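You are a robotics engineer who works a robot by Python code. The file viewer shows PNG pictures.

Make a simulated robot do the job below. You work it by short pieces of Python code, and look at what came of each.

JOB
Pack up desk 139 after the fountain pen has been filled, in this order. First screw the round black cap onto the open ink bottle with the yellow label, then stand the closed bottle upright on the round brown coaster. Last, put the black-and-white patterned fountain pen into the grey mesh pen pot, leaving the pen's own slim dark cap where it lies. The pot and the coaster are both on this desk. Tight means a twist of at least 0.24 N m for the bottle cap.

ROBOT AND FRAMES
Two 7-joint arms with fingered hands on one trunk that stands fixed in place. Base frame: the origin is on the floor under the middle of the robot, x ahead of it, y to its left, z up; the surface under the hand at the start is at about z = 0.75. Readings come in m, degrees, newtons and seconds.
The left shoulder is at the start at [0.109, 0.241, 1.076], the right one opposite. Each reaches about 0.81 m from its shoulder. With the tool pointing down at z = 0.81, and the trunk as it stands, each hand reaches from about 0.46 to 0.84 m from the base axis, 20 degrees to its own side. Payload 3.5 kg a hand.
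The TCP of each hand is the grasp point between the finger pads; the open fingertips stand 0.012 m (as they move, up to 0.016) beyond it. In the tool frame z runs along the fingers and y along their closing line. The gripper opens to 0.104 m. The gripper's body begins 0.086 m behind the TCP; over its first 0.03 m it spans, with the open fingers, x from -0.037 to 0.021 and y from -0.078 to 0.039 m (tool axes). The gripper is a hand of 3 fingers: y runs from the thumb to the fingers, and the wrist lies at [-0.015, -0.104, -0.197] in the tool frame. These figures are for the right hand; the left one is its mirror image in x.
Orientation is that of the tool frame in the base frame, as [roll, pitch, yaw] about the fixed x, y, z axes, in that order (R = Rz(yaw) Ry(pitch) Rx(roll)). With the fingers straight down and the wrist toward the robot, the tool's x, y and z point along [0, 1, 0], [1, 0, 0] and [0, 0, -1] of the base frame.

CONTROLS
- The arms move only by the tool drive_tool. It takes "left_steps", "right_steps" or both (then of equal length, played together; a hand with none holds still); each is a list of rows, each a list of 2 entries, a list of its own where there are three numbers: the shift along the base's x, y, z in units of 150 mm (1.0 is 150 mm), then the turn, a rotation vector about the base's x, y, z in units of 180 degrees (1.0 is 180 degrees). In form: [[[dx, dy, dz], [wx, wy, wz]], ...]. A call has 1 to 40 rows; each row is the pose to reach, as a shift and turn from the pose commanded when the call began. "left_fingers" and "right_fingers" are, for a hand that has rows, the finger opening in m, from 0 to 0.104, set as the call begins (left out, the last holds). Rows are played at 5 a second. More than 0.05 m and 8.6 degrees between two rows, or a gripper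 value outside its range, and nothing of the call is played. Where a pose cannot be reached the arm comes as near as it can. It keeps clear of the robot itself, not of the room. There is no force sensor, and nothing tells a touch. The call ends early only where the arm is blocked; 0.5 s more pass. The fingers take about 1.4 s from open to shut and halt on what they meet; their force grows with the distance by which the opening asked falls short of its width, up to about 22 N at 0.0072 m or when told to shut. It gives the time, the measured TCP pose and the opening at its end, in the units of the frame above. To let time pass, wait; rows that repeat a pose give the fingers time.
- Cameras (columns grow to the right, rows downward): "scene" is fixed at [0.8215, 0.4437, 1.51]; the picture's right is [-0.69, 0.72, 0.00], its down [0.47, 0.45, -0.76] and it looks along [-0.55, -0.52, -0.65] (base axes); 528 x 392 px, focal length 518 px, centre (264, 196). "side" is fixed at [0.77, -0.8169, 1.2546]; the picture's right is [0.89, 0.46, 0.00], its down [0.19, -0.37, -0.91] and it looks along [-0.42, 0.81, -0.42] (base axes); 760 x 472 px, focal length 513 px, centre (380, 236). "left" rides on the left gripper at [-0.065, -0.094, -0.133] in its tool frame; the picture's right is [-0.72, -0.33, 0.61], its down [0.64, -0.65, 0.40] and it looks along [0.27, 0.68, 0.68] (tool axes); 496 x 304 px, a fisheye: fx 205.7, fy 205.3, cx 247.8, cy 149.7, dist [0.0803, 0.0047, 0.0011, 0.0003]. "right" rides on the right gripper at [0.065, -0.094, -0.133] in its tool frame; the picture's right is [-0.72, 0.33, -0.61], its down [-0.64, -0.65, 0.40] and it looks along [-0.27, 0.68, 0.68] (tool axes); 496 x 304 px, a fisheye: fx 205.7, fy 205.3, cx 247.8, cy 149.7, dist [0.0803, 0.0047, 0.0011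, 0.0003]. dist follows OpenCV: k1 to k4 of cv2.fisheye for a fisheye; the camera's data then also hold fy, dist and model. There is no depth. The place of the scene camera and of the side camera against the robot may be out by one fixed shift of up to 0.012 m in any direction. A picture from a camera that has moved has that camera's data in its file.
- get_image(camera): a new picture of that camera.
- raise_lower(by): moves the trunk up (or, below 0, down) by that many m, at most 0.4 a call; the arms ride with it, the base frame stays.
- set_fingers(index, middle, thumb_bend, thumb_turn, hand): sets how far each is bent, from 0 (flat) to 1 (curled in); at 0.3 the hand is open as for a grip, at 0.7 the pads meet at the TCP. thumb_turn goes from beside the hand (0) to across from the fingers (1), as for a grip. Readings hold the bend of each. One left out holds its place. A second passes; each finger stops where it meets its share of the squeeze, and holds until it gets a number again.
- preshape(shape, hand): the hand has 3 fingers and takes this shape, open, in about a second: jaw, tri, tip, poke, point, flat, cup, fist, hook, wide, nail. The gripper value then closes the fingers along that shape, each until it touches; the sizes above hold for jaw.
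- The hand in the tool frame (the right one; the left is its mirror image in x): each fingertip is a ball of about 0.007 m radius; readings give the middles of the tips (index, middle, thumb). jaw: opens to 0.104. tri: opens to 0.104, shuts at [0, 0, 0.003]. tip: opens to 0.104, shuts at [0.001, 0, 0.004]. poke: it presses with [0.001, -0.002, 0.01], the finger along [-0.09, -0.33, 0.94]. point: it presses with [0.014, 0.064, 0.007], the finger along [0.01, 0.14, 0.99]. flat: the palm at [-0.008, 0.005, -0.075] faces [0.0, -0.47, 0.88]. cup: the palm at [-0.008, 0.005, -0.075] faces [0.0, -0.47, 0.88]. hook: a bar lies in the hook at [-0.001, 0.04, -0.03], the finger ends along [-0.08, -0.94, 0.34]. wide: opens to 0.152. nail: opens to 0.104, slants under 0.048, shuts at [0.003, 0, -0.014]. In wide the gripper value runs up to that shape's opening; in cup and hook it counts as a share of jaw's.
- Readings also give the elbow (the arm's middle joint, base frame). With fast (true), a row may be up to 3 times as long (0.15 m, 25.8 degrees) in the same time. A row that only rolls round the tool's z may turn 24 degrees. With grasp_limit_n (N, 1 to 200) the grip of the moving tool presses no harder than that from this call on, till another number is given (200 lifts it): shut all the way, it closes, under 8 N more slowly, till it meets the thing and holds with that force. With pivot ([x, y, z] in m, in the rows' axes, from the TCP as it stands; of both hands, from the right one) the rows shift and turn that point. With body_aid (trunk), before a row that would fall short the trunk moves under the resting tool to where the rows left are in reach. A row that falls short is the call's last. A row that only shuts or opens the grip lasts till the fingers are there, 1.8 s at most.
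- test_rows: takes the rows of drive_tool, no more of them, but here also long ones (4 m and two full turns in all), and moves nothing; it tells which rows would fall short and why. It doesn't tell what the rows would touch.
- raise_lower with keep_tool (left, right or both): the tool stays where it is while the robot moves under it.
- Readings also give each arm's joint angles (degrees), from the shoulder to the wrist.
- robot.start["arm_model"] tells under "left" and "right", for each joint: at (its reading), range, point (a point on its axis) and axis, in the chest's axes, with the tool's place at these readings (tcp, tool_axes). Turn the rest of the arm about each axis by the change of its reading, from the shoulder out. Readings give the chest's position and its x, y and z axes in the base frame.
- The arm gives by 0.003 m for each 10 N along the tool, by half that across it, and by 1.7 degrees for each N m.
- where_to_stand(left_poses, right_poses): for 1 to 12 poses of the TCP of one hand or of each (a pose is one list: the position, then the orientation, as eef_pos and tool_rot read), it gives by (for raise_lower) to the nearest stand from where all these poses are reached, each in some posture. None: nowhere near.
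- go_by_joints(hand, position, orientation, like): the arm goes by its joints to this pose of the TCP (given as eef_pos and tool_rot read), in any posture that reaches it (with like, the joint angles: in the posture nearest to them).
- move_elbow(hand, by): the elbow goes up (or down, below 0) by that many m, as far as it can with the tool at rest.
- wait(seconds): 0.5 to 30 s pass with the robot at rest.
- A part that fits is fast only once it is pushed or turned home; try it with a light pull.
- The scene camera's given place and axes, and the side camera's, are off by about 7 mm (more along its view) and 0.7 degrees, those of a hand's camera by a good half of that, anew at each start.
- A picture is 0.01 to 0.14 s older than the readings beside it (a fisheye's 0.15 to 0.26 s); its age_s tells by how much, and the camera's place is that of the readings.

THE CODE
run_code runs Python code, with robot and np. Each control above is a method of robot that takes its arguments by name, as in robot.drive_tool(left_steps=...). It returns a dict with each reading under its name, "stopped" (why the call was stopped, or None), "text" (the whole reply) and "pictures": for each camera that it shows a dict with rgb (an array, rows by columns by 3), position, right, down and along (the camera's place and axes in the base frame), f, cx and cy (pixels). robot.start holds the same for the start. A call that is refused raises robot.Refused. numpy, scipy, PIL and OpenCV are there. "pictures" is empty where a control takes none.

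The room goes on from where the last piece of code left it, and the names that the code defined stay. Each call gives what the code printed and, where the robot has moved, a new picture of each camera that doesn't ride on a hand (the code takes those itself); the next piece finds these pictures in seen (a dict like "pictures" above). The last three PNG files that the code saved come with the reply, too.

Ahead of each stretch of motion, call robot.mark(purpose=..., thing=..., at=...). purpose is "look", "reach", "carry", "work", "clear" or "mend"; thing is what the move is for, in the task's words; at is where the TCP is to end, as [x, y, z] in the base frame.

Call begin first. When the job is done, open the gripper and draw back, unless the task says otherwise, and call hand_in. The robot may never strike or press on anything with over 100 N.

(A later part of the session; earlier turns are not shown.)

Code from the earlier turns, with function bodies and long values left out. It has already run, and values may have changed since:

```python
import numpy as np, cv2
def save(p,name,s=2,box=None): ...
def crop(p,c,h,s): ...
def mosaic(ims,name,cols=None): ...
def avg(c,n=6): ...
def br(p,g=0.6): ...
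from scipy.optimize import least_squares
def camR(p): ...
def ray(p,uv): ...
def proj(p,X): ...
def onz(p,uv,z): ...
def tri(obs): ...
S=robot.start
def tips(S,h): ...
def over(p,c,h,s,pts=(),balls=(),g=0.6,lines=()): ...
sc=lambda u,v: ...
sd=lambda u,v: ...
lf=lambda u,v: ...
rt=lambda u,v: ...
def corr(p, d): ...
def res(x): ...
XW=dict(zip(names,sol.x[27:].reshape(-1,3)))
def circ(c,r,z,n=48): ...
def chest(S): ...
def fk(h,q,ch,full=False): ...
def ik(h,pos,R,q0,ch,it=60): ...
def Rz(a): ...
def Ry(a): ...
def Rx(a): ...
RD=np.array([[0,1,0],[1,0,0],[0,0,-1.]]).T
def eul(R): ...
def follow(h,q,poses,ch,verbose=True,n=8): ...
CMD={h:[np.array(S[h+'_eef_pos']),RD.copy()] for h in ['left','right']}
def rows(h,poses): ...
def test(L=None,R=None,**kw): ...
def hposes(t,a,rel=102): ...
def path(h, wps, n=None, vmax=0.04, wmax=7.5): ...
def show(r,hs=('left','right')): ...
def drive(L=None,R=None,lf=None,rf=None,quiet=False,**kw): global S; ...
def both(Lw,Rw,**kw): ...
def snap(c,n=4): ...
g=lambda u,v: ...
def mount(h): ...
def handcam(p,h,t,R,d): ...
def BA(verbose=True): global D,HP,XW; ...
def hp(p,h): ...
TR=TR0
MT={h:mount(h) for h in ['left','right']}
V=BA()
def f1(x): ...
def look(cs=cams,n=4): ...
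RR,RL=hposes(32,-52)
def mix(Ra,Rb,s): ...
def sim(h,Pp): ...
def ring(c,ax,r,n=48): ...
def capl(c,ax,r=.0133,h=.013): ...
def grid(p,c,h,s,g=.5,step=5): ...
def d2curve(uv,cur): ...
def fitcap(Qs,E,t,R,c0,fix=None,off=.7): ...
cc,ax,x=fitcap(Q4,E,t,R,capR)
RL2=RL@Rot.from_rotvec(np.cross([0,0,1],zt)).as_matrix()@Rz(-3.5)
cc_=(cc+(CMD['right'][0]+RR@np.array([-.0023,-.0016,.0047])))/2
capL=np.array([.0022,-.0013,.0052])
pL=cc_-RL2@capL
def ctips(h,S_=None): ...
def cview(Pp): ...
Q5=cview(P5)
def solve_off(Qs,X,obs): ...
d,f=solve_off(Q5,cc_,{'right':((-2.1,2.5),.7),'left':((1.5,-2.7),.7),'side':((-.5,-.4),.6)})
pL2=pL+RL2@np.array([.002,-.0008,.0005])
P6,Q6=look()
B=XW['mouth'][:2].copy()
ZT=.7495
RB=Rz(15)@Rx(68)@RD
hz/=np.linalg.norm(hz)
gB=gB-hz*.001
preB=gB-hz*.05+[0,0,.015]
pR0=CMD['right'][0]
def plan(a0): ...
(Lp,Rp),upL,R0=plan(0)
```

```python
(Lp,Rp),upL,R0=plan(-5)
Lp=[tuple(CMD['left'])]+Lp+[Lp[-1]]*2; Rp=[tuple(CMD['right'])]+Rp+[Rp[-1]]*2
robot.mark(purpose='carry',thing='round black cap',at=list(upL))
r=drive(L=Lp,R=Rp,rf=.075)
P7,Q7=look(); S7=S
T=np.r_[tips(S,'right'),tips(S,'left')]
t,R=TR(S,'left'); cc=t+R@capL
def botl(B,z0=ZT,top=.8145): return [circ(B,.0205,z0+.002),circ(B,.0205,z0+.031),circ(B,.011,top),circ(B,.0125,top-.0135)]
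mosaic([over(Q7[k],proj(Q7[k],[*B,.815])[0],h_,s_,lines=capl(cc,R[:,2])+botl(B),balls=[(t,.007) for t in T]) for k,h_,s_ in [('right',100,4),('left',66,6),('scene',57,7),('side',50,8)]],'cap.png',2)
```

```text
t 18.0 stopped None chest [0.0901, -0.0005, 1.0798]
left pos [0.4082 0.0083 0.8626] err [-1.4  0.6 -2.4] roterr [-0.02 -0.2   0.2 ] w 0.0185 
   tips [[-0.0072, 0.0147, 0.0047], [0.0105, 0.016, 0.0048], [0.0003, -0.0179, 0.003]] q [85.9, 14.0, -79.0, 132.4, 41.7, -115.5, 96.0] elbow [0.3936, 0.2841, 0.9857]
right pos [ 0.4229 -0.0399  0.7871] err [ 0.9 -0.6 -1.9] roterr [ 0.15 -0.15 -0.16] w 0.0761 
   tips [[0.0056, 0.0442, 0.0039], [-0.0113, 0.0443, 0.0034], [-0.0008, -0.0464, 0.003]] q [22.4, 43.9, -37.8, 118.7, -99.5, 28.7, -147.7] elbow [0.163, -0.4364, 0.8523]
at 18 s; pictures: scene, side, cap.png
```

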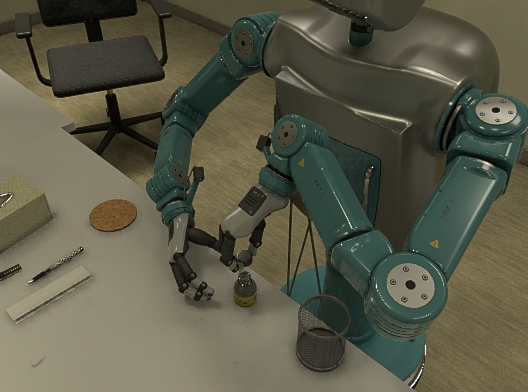

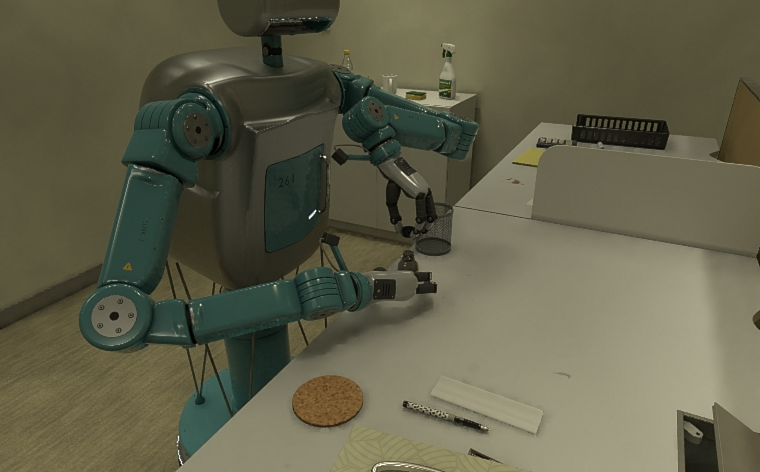

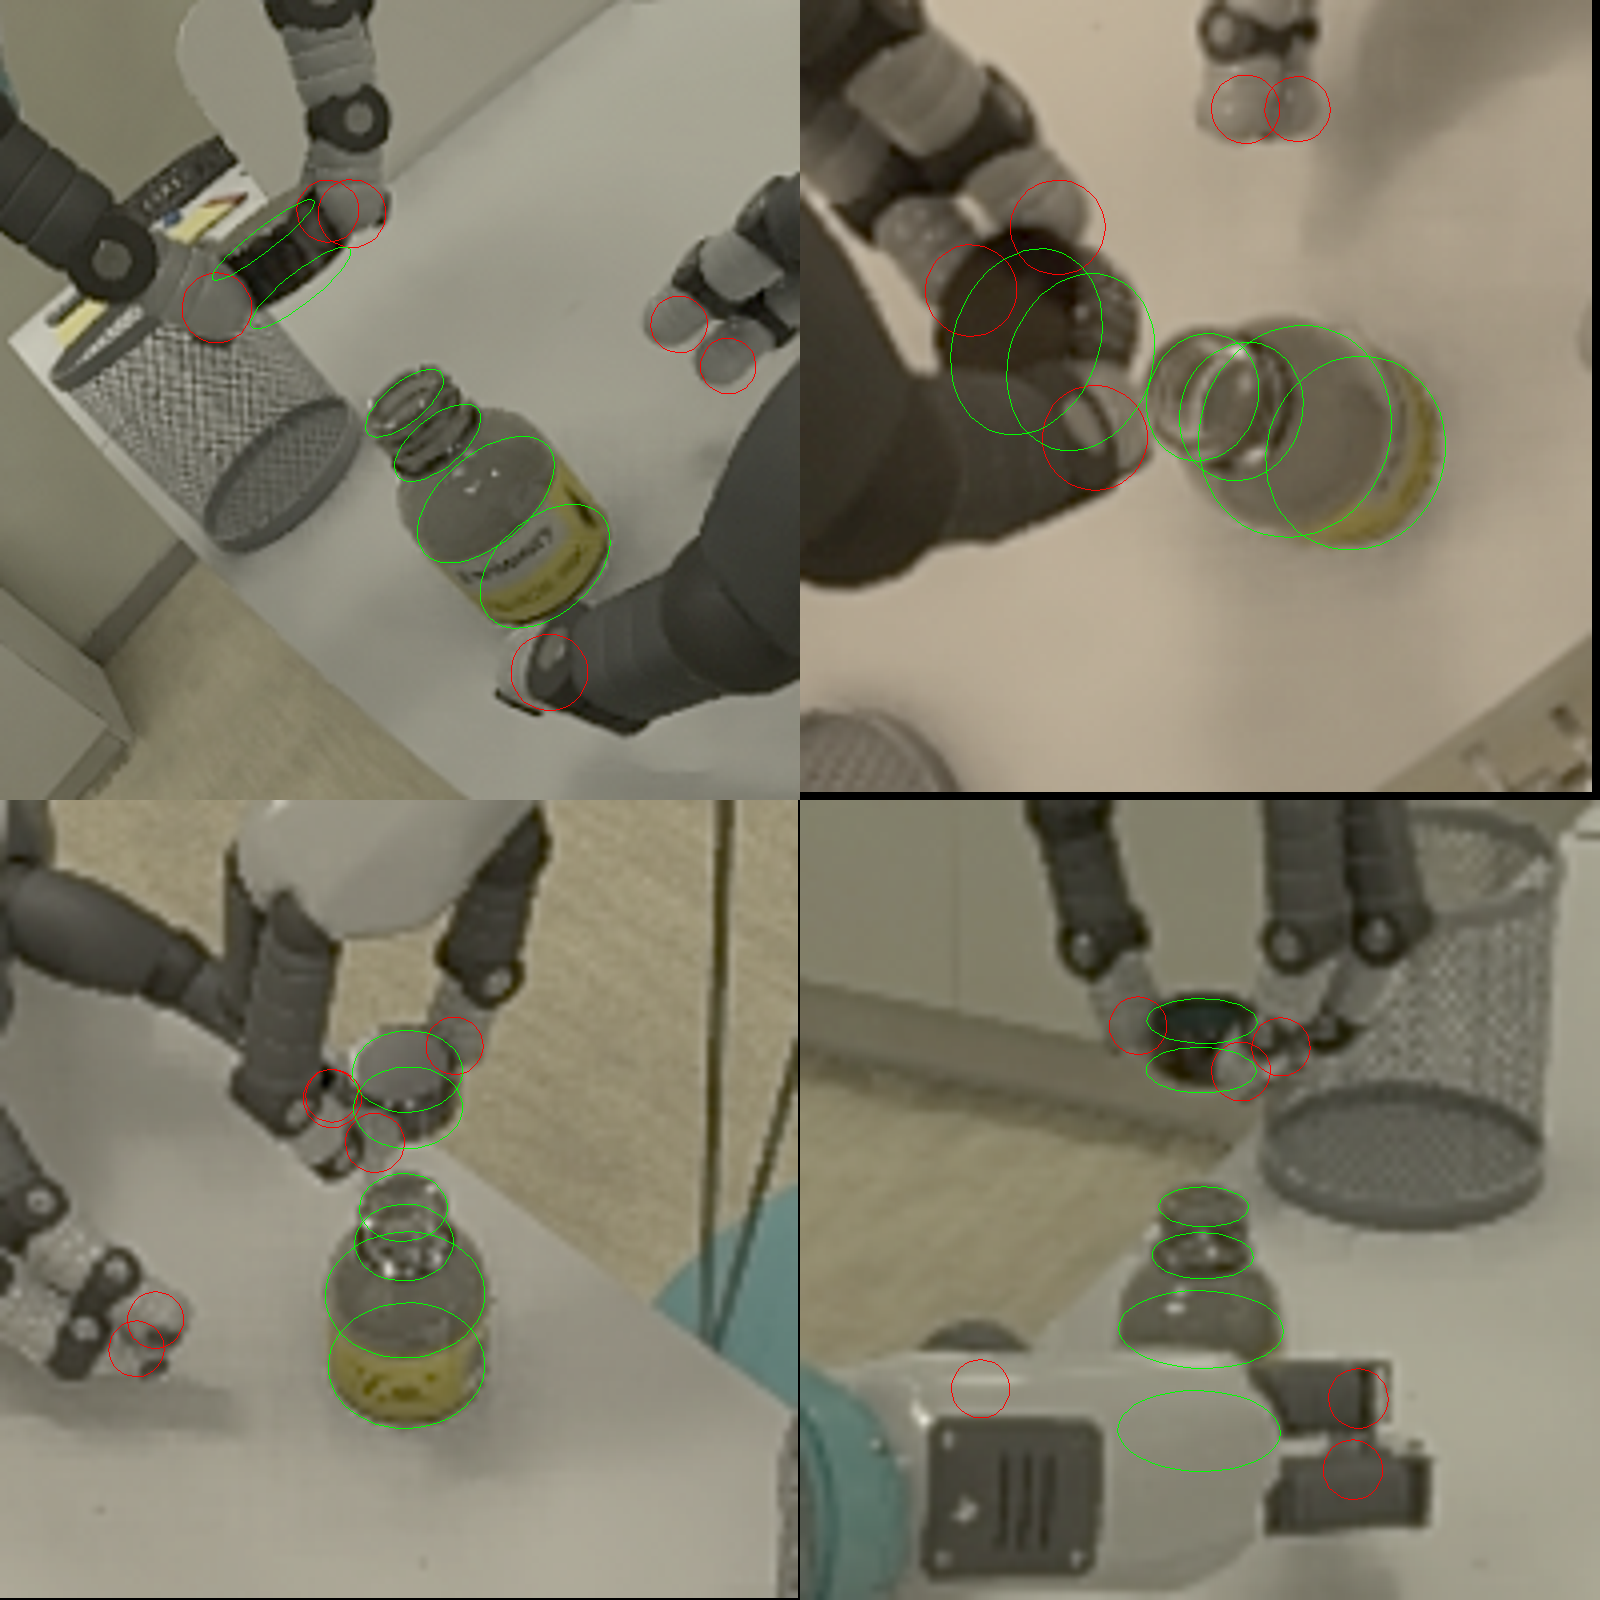

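```python
gB2=gB+np.array([-.0004,0,.0015])
Rp=path('right',[(gB2,RB)],vmax=.018); test(R=Rp)
robot.mark(purpose='reach',thing='ink bottle',at=list(gB2))
r=drive(R=Rp,rf=.064)
p=snap('right'); T=tips(S,'right')
print('bottle axis in right tool',RB.T@(np.array([*B,.774])-TR(S,'right')[0]))
if r['stopped'] is None and np.linalg.norm(TR(S,'right')[0]-gB2)<.004:
    r=drive(R=[(gB2,RB)]*4,rf=0.0,grasp_limit_n=200)
P8,Q8=look(n=6); S8=S
T=np.r_[tips(S,'right'),tips(S,'left')]
mosaic([over(Q8[k],proj(Q8[k],[*B,.815])[0],h_,s_,lines=botl(B),balls=[(t,.007) for t in T]) for k,h_,s_ in [('right',100,4),('left',66,6),('scene',57,7),('side',50,8)]],'cap.png',2)
```

```text
every row is in reach
right fingertips at the last pose, as now bent (base frame): [[0.45, 0.027, 0.779], [0.452, 0.02, 0.763], [0.364, 0.0, 0.773]]
t 19.5 stopped None chest [0.0902, -0.0006, 1.0798]
right pos [0.4112 0.0098 0.7757] err [2.5 0.8 0.2] roterr [ 0.12 -0.05 -0.19] w 0.065 
   tips [[0.0065, 0.0385, 0.0045], [-0.0113, 0.0393, 0.0036], [0.0003, -0.0398, 0.0026]] q [21.7, 35.4, -41.1, 118.1, -114.9, 30.0, -139.0] elbow [0.1642, -0.4024, 0.8257]
bottle axis in right tool [-0.0013 -0.0023  0.0014]
t 21.5 stopped None chest [0.0901, -0.0006, 1.0798]
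right pos [0.4112 0.0096 0.776 ] err [2.5 0.6 0.5] roterr [ 0.12 -0.05 -0.19] w 0.0317 
   tips [[0.0043, 0.0217, 0.0036], [-0.0112, 0.023, 0.0027], [-0.0009, -0.026, 0.0029]] q [21.7, 35.4, -41.1, 118.1, -114.9, 30.0, -138.9] elbow [0.1642, -0.4024, 0.8257]
at 21 s; pictures: scene, side, cap.png
```

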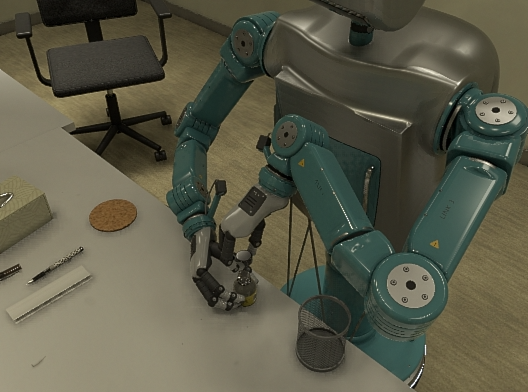

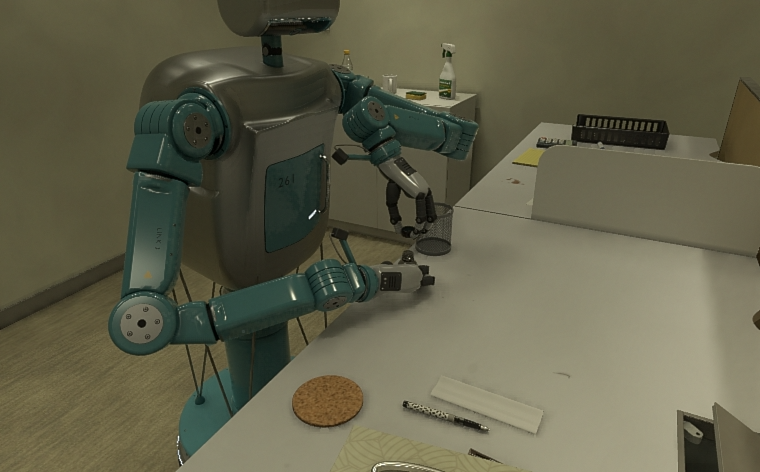

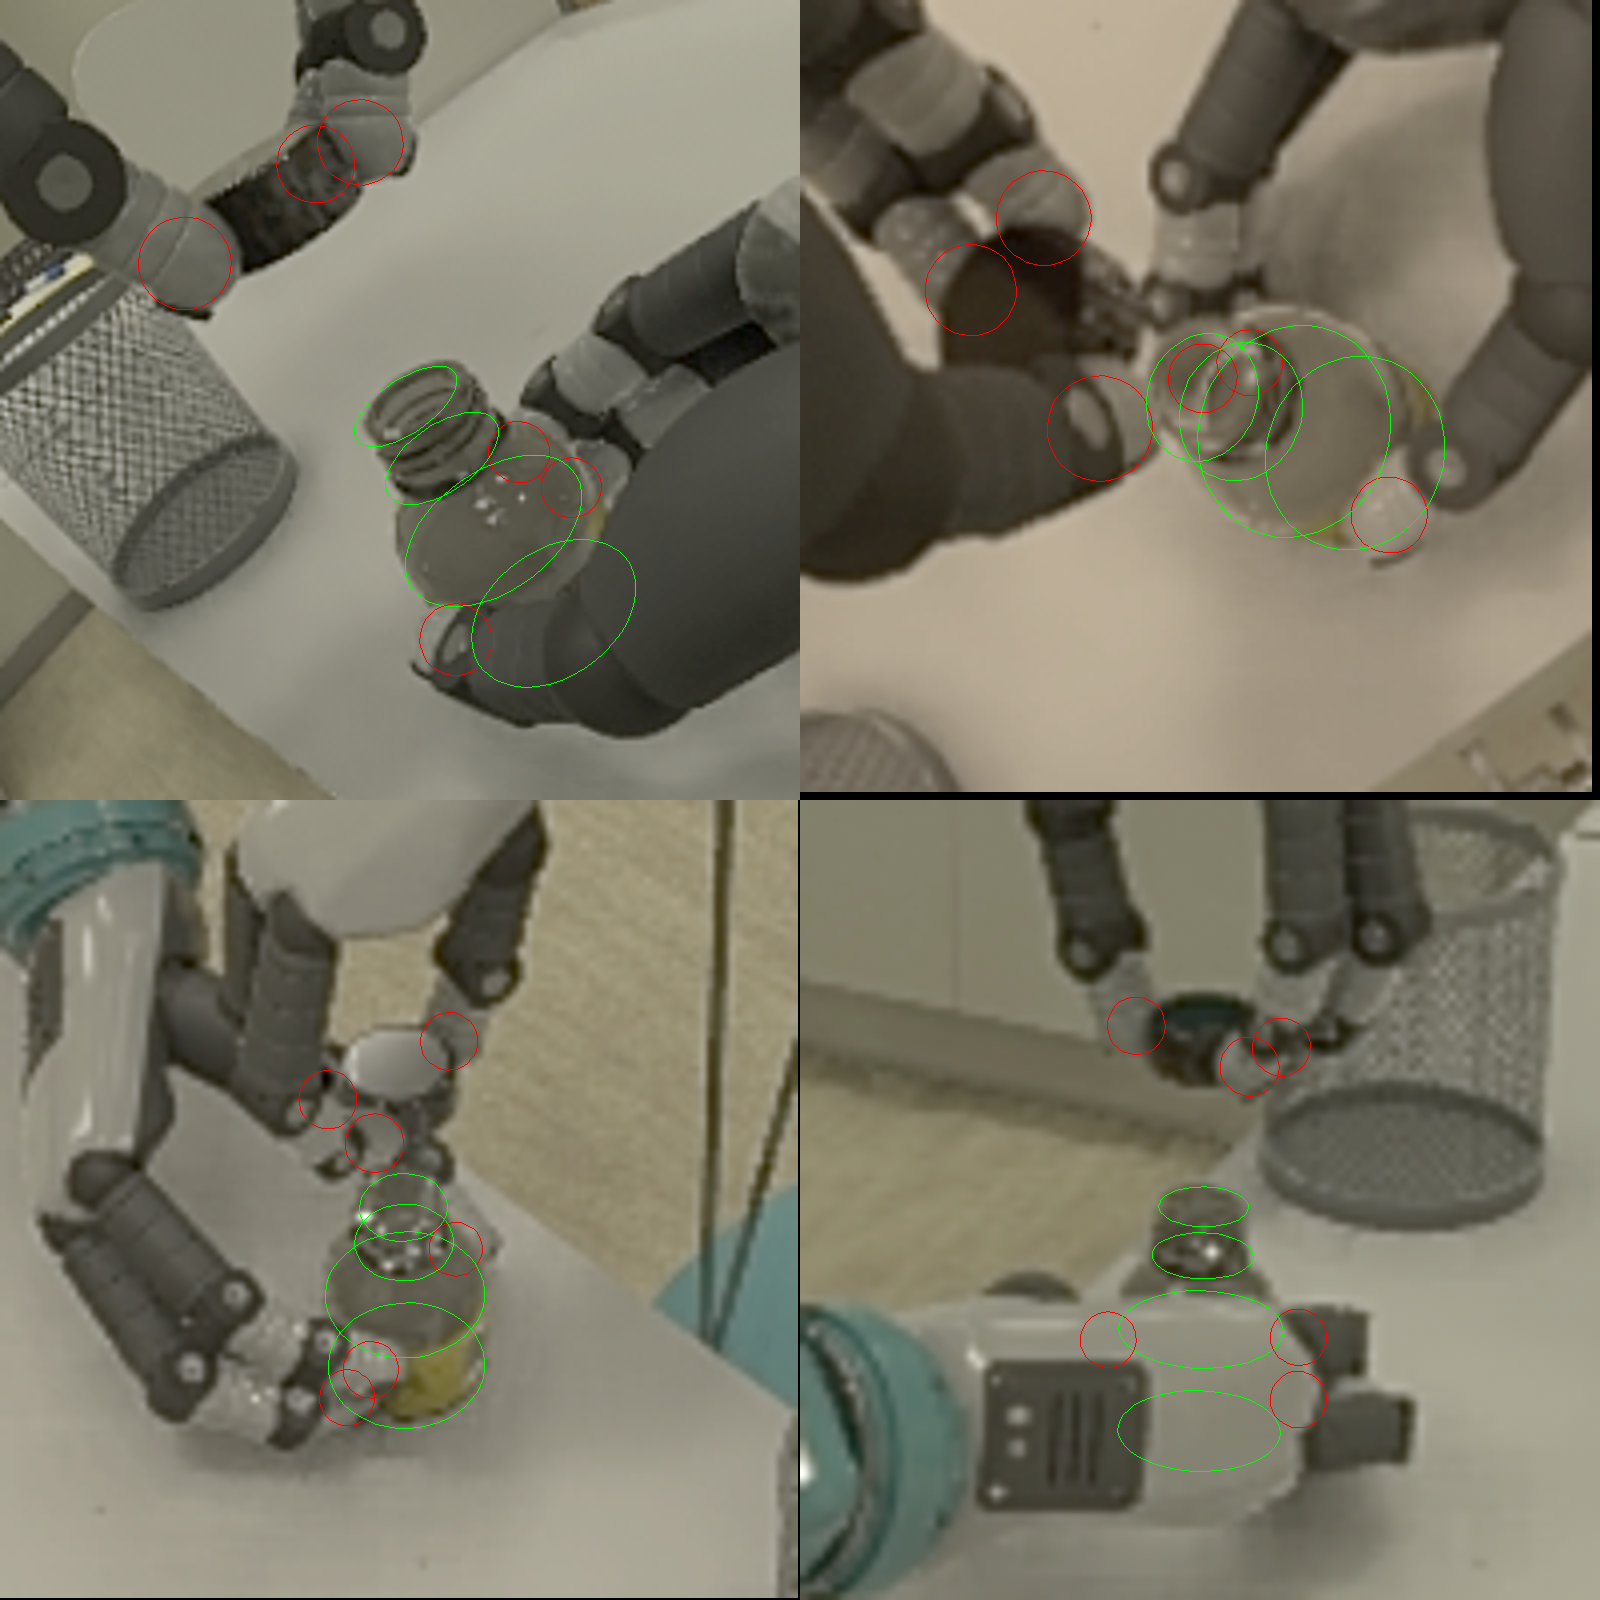

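```python
t,R=TR(S,'left'); cc=t+R@capL
mosaic([grid(Q8['right'],proj(Q8['right'],[*B,.806])[0],28,14),grid(Q8['right'],proj(Q8['right'],cc)[0],28,14),grid(Q8['left'],proj(Q8['left'],[*B,.808])[0],20,20),grid(Q8['left'],proj(Q8['left'],cc)[0],25,16)],'cap.png',2)
mosaic([grid(Q8[k],proj(Q8[k],[*B,.835])[0],25,16) for k in ['scene','side']],'bottle.png',2)
```

```text
origin 190 136 scale 14
origin 150 81 scale 14
origin 262 187 scale 20
origin 229 173 scale 16
origin 219 243 scale 16
origin 383 218 scale 16
at 21 s; pictures: cap.png, bottle.png
```

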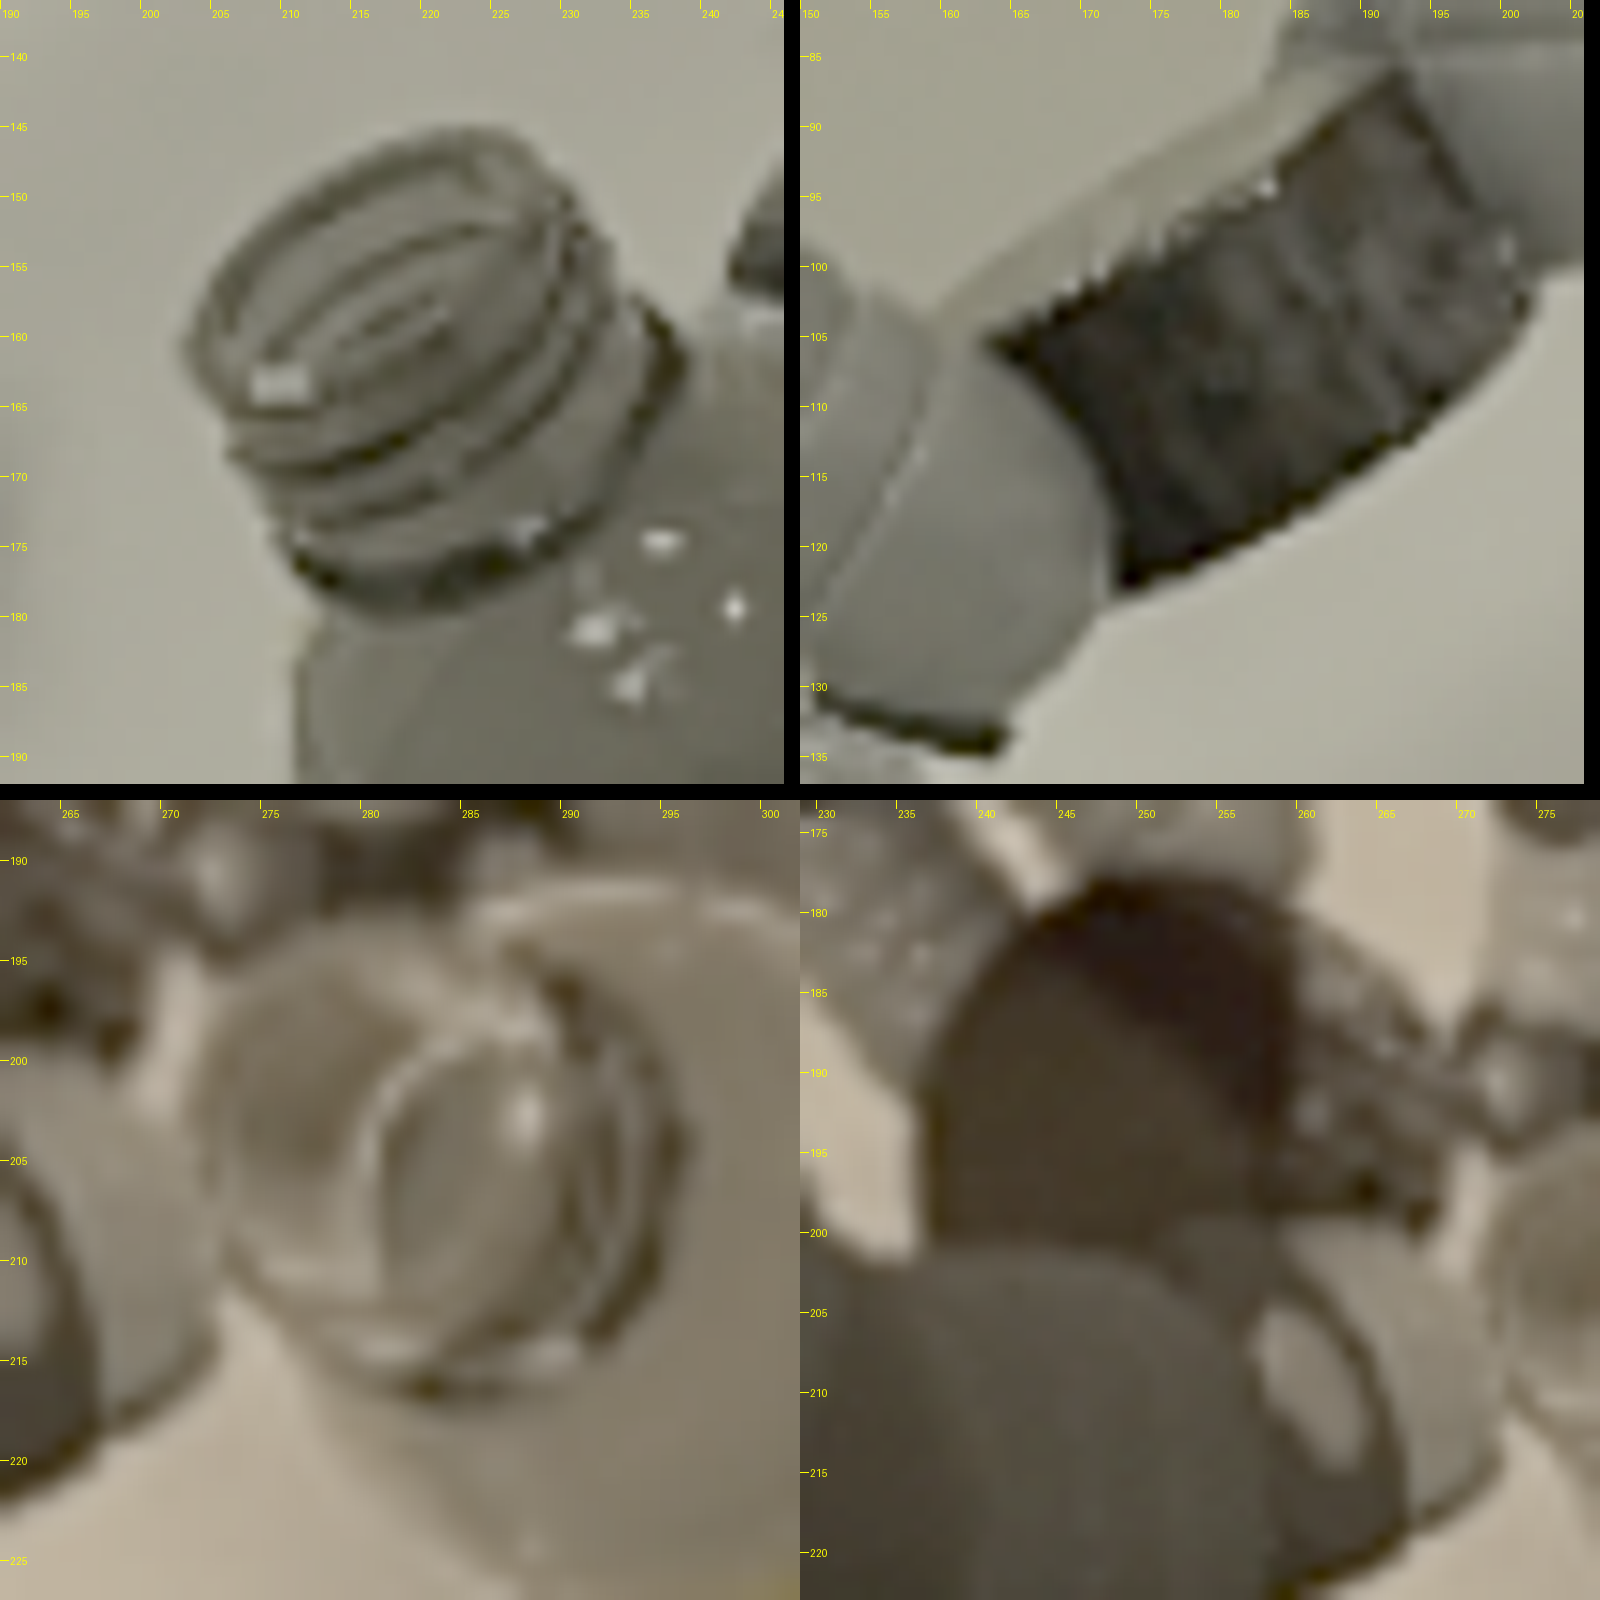

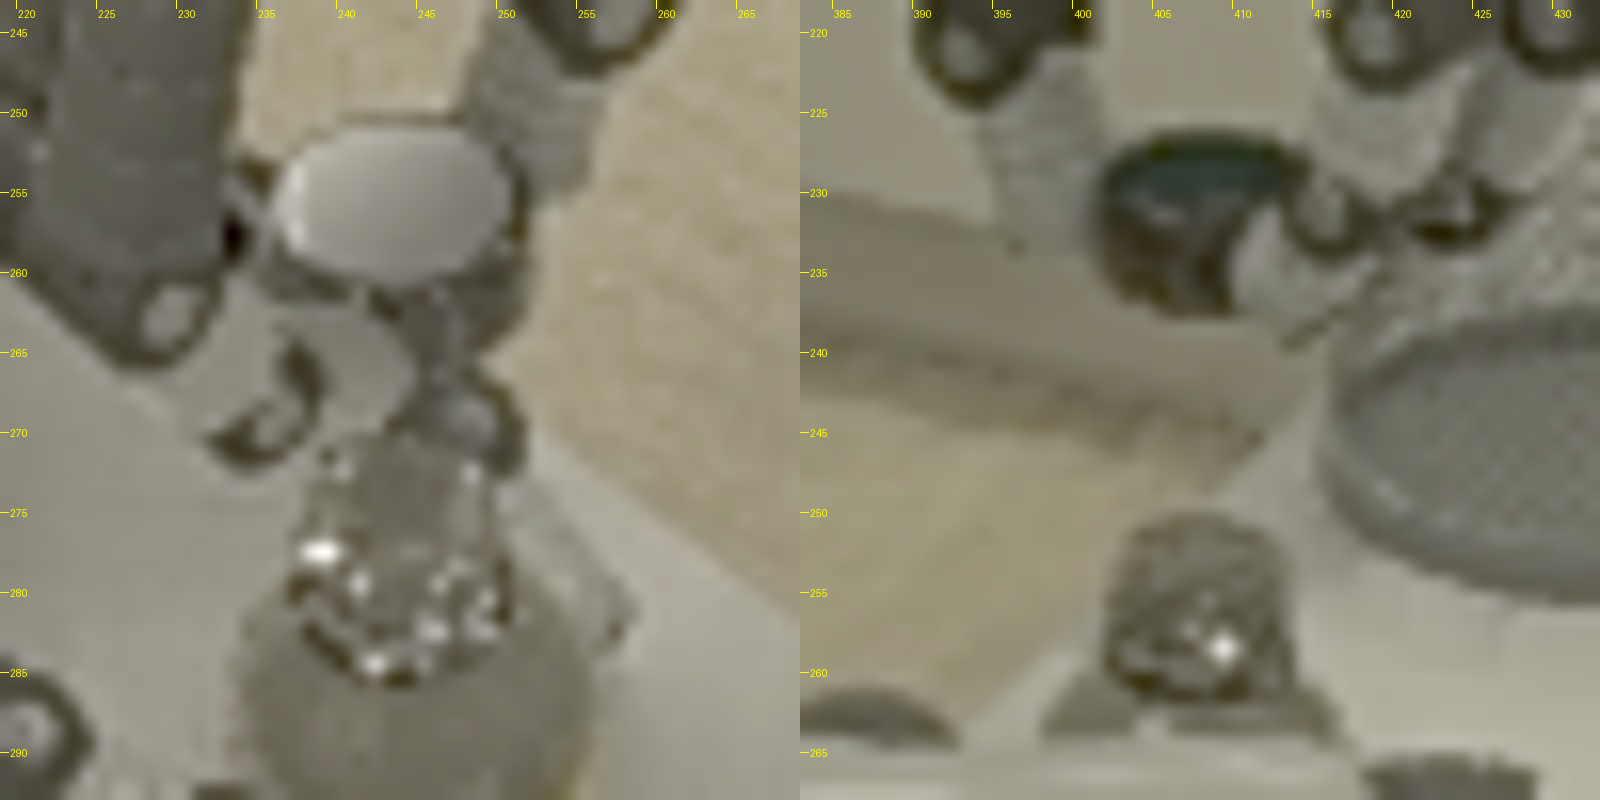

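```python
EC={'right':{(-1,-.0004):[(160,101.8),(165,97.8),(170,94.3),(177,90.3),(183,87.2),(163,104.8),(170,101.3),(177,97.3),(184,92.5),(190,87.5)],(1,0):[(173,123.7),(178,122.3),(185,118.8),(192,114),(198,109.3),(201.5,105.5),(202.8,102)]},
'left':{(-1,-.0002):[(236.3,198),(236.3,192),(238,186),(242,181),(247,178),(251,177.5)],(-1,-.0007):[(259.5,182),(260,187),(259,193),(257.5,197)],(1,0):[(264,182.5),(268,187),(269.5,195),(269,199)]},
'scene':{(-1,-.0007):[(236.3,255.5),(239,251.5),(244,250.6),(248,251.3),(251,255),(249,259),(244,260.8),(239,259.8)],(1,0):[(251.5,262.5),(249,265)]},
'side':{(-1,-.0002):[(401.5,229.5),(404,226.8),(408,226),(412,226.6),(415,228.5)],(1,0):[(401.8,234.5),(404,237),(408,238)]}}
EN={'right':{0:[(202.8,161),(204.5,156),(209,151),(215,147.3),(221,145.2),(226,145),(228.5,147.5),(204,164)],1:[(209.5,175),(212,178.5),(217,180.3),(224,178.8),(231,174.5),(237,167),(239.2,162),(237.5,158.3)]},
'left':{0:[(271.5,202),(273,196.5),(277,193.3),(281,192.3),(273,210)],1:[(288,194),(293,197.5),(296,202),(296.3,207),(294.5,212.5),(290,216),(285,217.3)]},
'side':{0:[(402.5,252.5),(404.5,250.5),(407.5,250),(411,250.7),(413,253)],1:[(402,259),(404,261.2),(408,262),(412,261.3),(414,259.5)]},
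'scene':{1:[(237,280),(238.5,283.3),(243,286),(248,284.7),(251,281)]}}
def fitboth(Qs,EC,EN,c0,m0):
    ks=list(EC)
    def un(x):
        a=np.array([x[3],x[4],-1]); b=np.array([x[10],x[11],1]); return x[:3],a/np.linalg.norm(a),x[7:10],b/np.linalg.norm(b)
    def res(x):
        c,a,m,b=un(x); r=list(x[10:12]/np.radians(1.5))
        for i,k in enumerate(ks):
            y=x[15+6*i:21+6*i]
            q=corr(Qs[k],y); r+=list(y[:3]/.0012)+list(y[3:]/np.radians(.2 if k in MT else .05))
            for (s,dr),pts in EC[k].items():
                cur=proj(q,ring(c+a*s*x[6]/2,a,x[5]+dr,90)); r+=[d2curve(np.array(p),cur)/.4 for p in pts]
            for j,pts in EN.get(k,{}).items():
                cur=proj(q,ring(m-b*x[14]*j,b,x[12+j],90)); r+=[d2curve(np.array(p),cur)/.4 for p in pts]
        return np.array(r)
    x0=np.r_[c0,0,0,.0135,.012,m0,0,0,.0105,.0125,.0135,np.zeros(6*len(ks))]
    s=least_squares(res,x0,x_scale=.001); x=s.x; sd=np.sqrt(np.diag(np.linalg.inv(s.jac.T@s.jac)))
    c,a,m,b=un(x)
    print('cap',c,'axis up tilt deg',-np.degrees(x[3:5]),'+-',np.degrees(sd[3:5]),'r,h',x[5:7]); print('mouth',m,'tilt',np.degrees(x[10:12]),'+-',np.degrees(sd[10:12]),x[12:15],'rms',np.sqrt(np.mean(s.fun**2)))
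    print('cap-mouth',c-m, x[15:].reshape(-1,6))
    return c,a,m,b,x
cc,ax,mo,bx,x=fitboth(Q8,EC,EN,cc,[*B,.8145])
print('cap in left tool',CMD['left'][1].T@(cc-CMD['left'][0]),R.T@(cc-t),R.T@ax)
```

```text
cap [0.4094 0.0084 0.8602] axis up tilt deg [ 0.3563 -2.609 ] +- [0.5416 0.4463] r,h [0.0129 0.0134]
mouth [0.4095 0.0072 0.8161] tilt [ 0.0148 -2.0399] +- [0.8112 0.9939] [0.0107 0.0125 0.0136] rms 0.6256801732428027
cap-mouth [-0.0001  0.0012  0.0441] [[-0.0005 -0.0002  0.0007 -0.0001  0.0004 -0.001 ]
 [ 0.0008  0.0003 -0.0008 -0.0013  0.0004  0.001 ]
 [-0.0006 -0.0001  0.0001  0.0001 -0.0003  0.0001]
 [ 0.0005  0.0001 -0.0001 -0.      0.0002  0.    ]]
cap in left tool [ 0.0007 -0.0003  0.0048] [0.0002 0.001  0.0024] [ 0.0483 -0.0136  0.9987]
at 21 s; pictures: none, as the robot has not moved
```

```python
ims=[]
for Pp in (P7,P8):
    ims+=[grid(Pp['left'],(295,210),33,8),grid(Pp['scene'],(245,289),22,12),grid(Pp['side'],(408,260),16,16)]
mosaic(ims,'bottle.png',3)
```

```text
origin 262 177 scale 8
origin 223 267 scale 12
origin 392 244 scale 16
origin 262 177 scale 8
origin 223 267 scale 12
origin 392 244 scale 16
at 21 s; pictures: bottle.png
```

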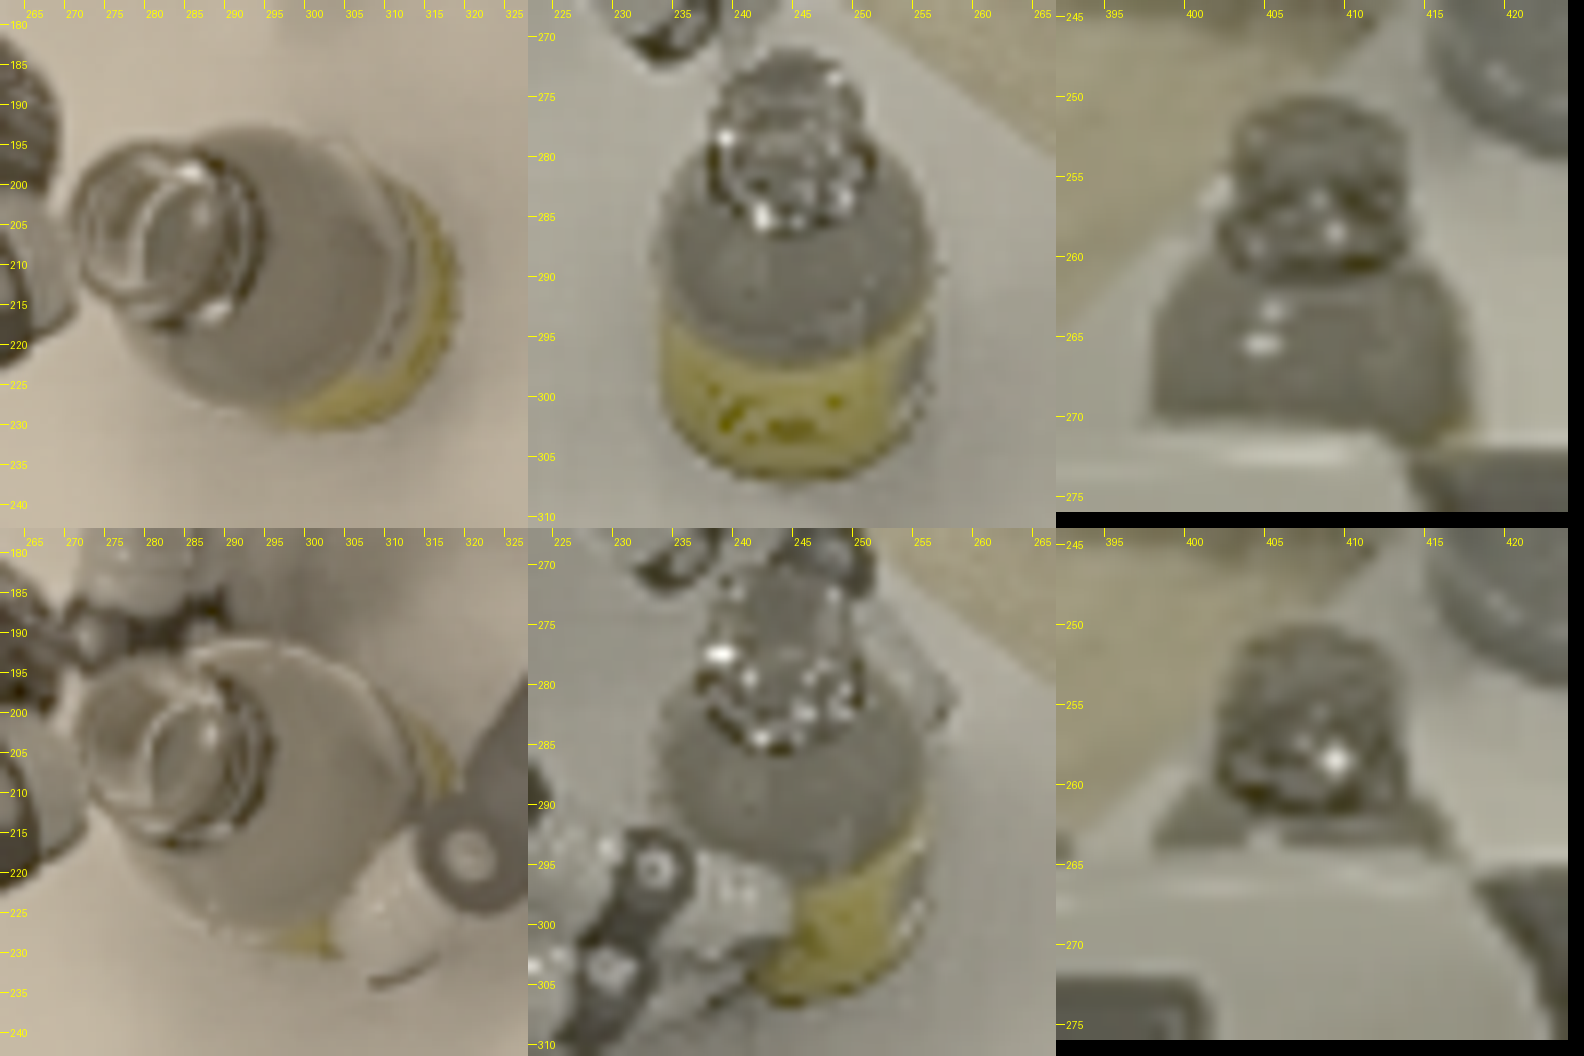

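```python
def about(h,piv,Rr,shift=np.zeros(3),base=None):
    p,R=base or CMD[h]; return (np.array(piv)+Rr@(p-piv)+shift,Rr@R)
Rt=about('right',np.array([.409,-.011,ZT]),Rx(-1.8))
Lt=about('left',cc,Rx(-2.5)@Ry(-.3),np.array([0,.0008,-.0345]))
capLc=CMD['left'][1].T@(cc-CMD['left'][0])   # cap centre in the commanded tool frame
Lp,Rp=both([Lt],[Rt],vmax=.012); test(Lp,Rp)
robot.mark(purpose='carry',thing='round black cap',at=list(Lt[0]))
r=drive(L=Lp+[Lp[-1]],R=Rp+[Rp[-1]])
P9,Q9=look(n=6); S9=S
cc=CMD['left'][0]+CMD['left'][1]@capLc
mosaic([grid(Q9['right'],proj(Q9['right'],[*B,.816])[0],36,11),grid(Q9['left'],proj(Q9['left'],[*B,.816])[0],33,12),grid(Q9['scene'],proj(Q9['scene'],[*B,.816])[0],20,20),grid(Q9['side'],proj(Q9['side'],[*B,.816])[0],20,20)],'cap.png',2)
```

```text
every row is in reach
left fingertips at the last pose, as now bent (base frame): [[0.425, 0.001, 0.827], [0.426, 0.019, 0.826], [0.391, 0.01, 0.827]]
right fingertips at the last pose, as now bent (base frame): [[0.429, 0.021, 0.777], [0.432, 0.015, 0.763], [0.383, 0.006, 0.773]]
t 23.0 stopped None chest [0.0888, 0.0004, 1.081]
left pos [0.409  0.0091 0.8299] err [-0.6  0.4 -0.6] roterr [0.17 0.   0.1 ] w 0.0181 
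   tips [[-0.0065, 0.0165, 0.0033], [0.0105, 0.016, 0.0048], [0.0, -0.0173, 0.0033]] q [90.5, 17.7, -90.3, 133.1, 40.3, -104.8, 103.8] elbow [0.3976, 0.3063, 1.0047]
right pos [0.4093 0.01   0.7754] err [0.6 0.2 0.5] roterr [ 0.06 -0.05 -0.08] w 0.0312 
   tips [[0.0064, 0.0221, 0.0044], [-0.0108, 0.0229, 0.0043], [-0.0009, -0.026, 0.0029]] q [21.7, 35.0, -40.7, 119.1, -118.3, 32.4, -136.3] elbow [0.1616, -0.397, 0.822]
origin 177 117 scale 11
origin 225 162 scale 12
origin 224 255 scale 20
origin 388 232 scale 20
at 23 s; pictures: scene, side, cap.png
```

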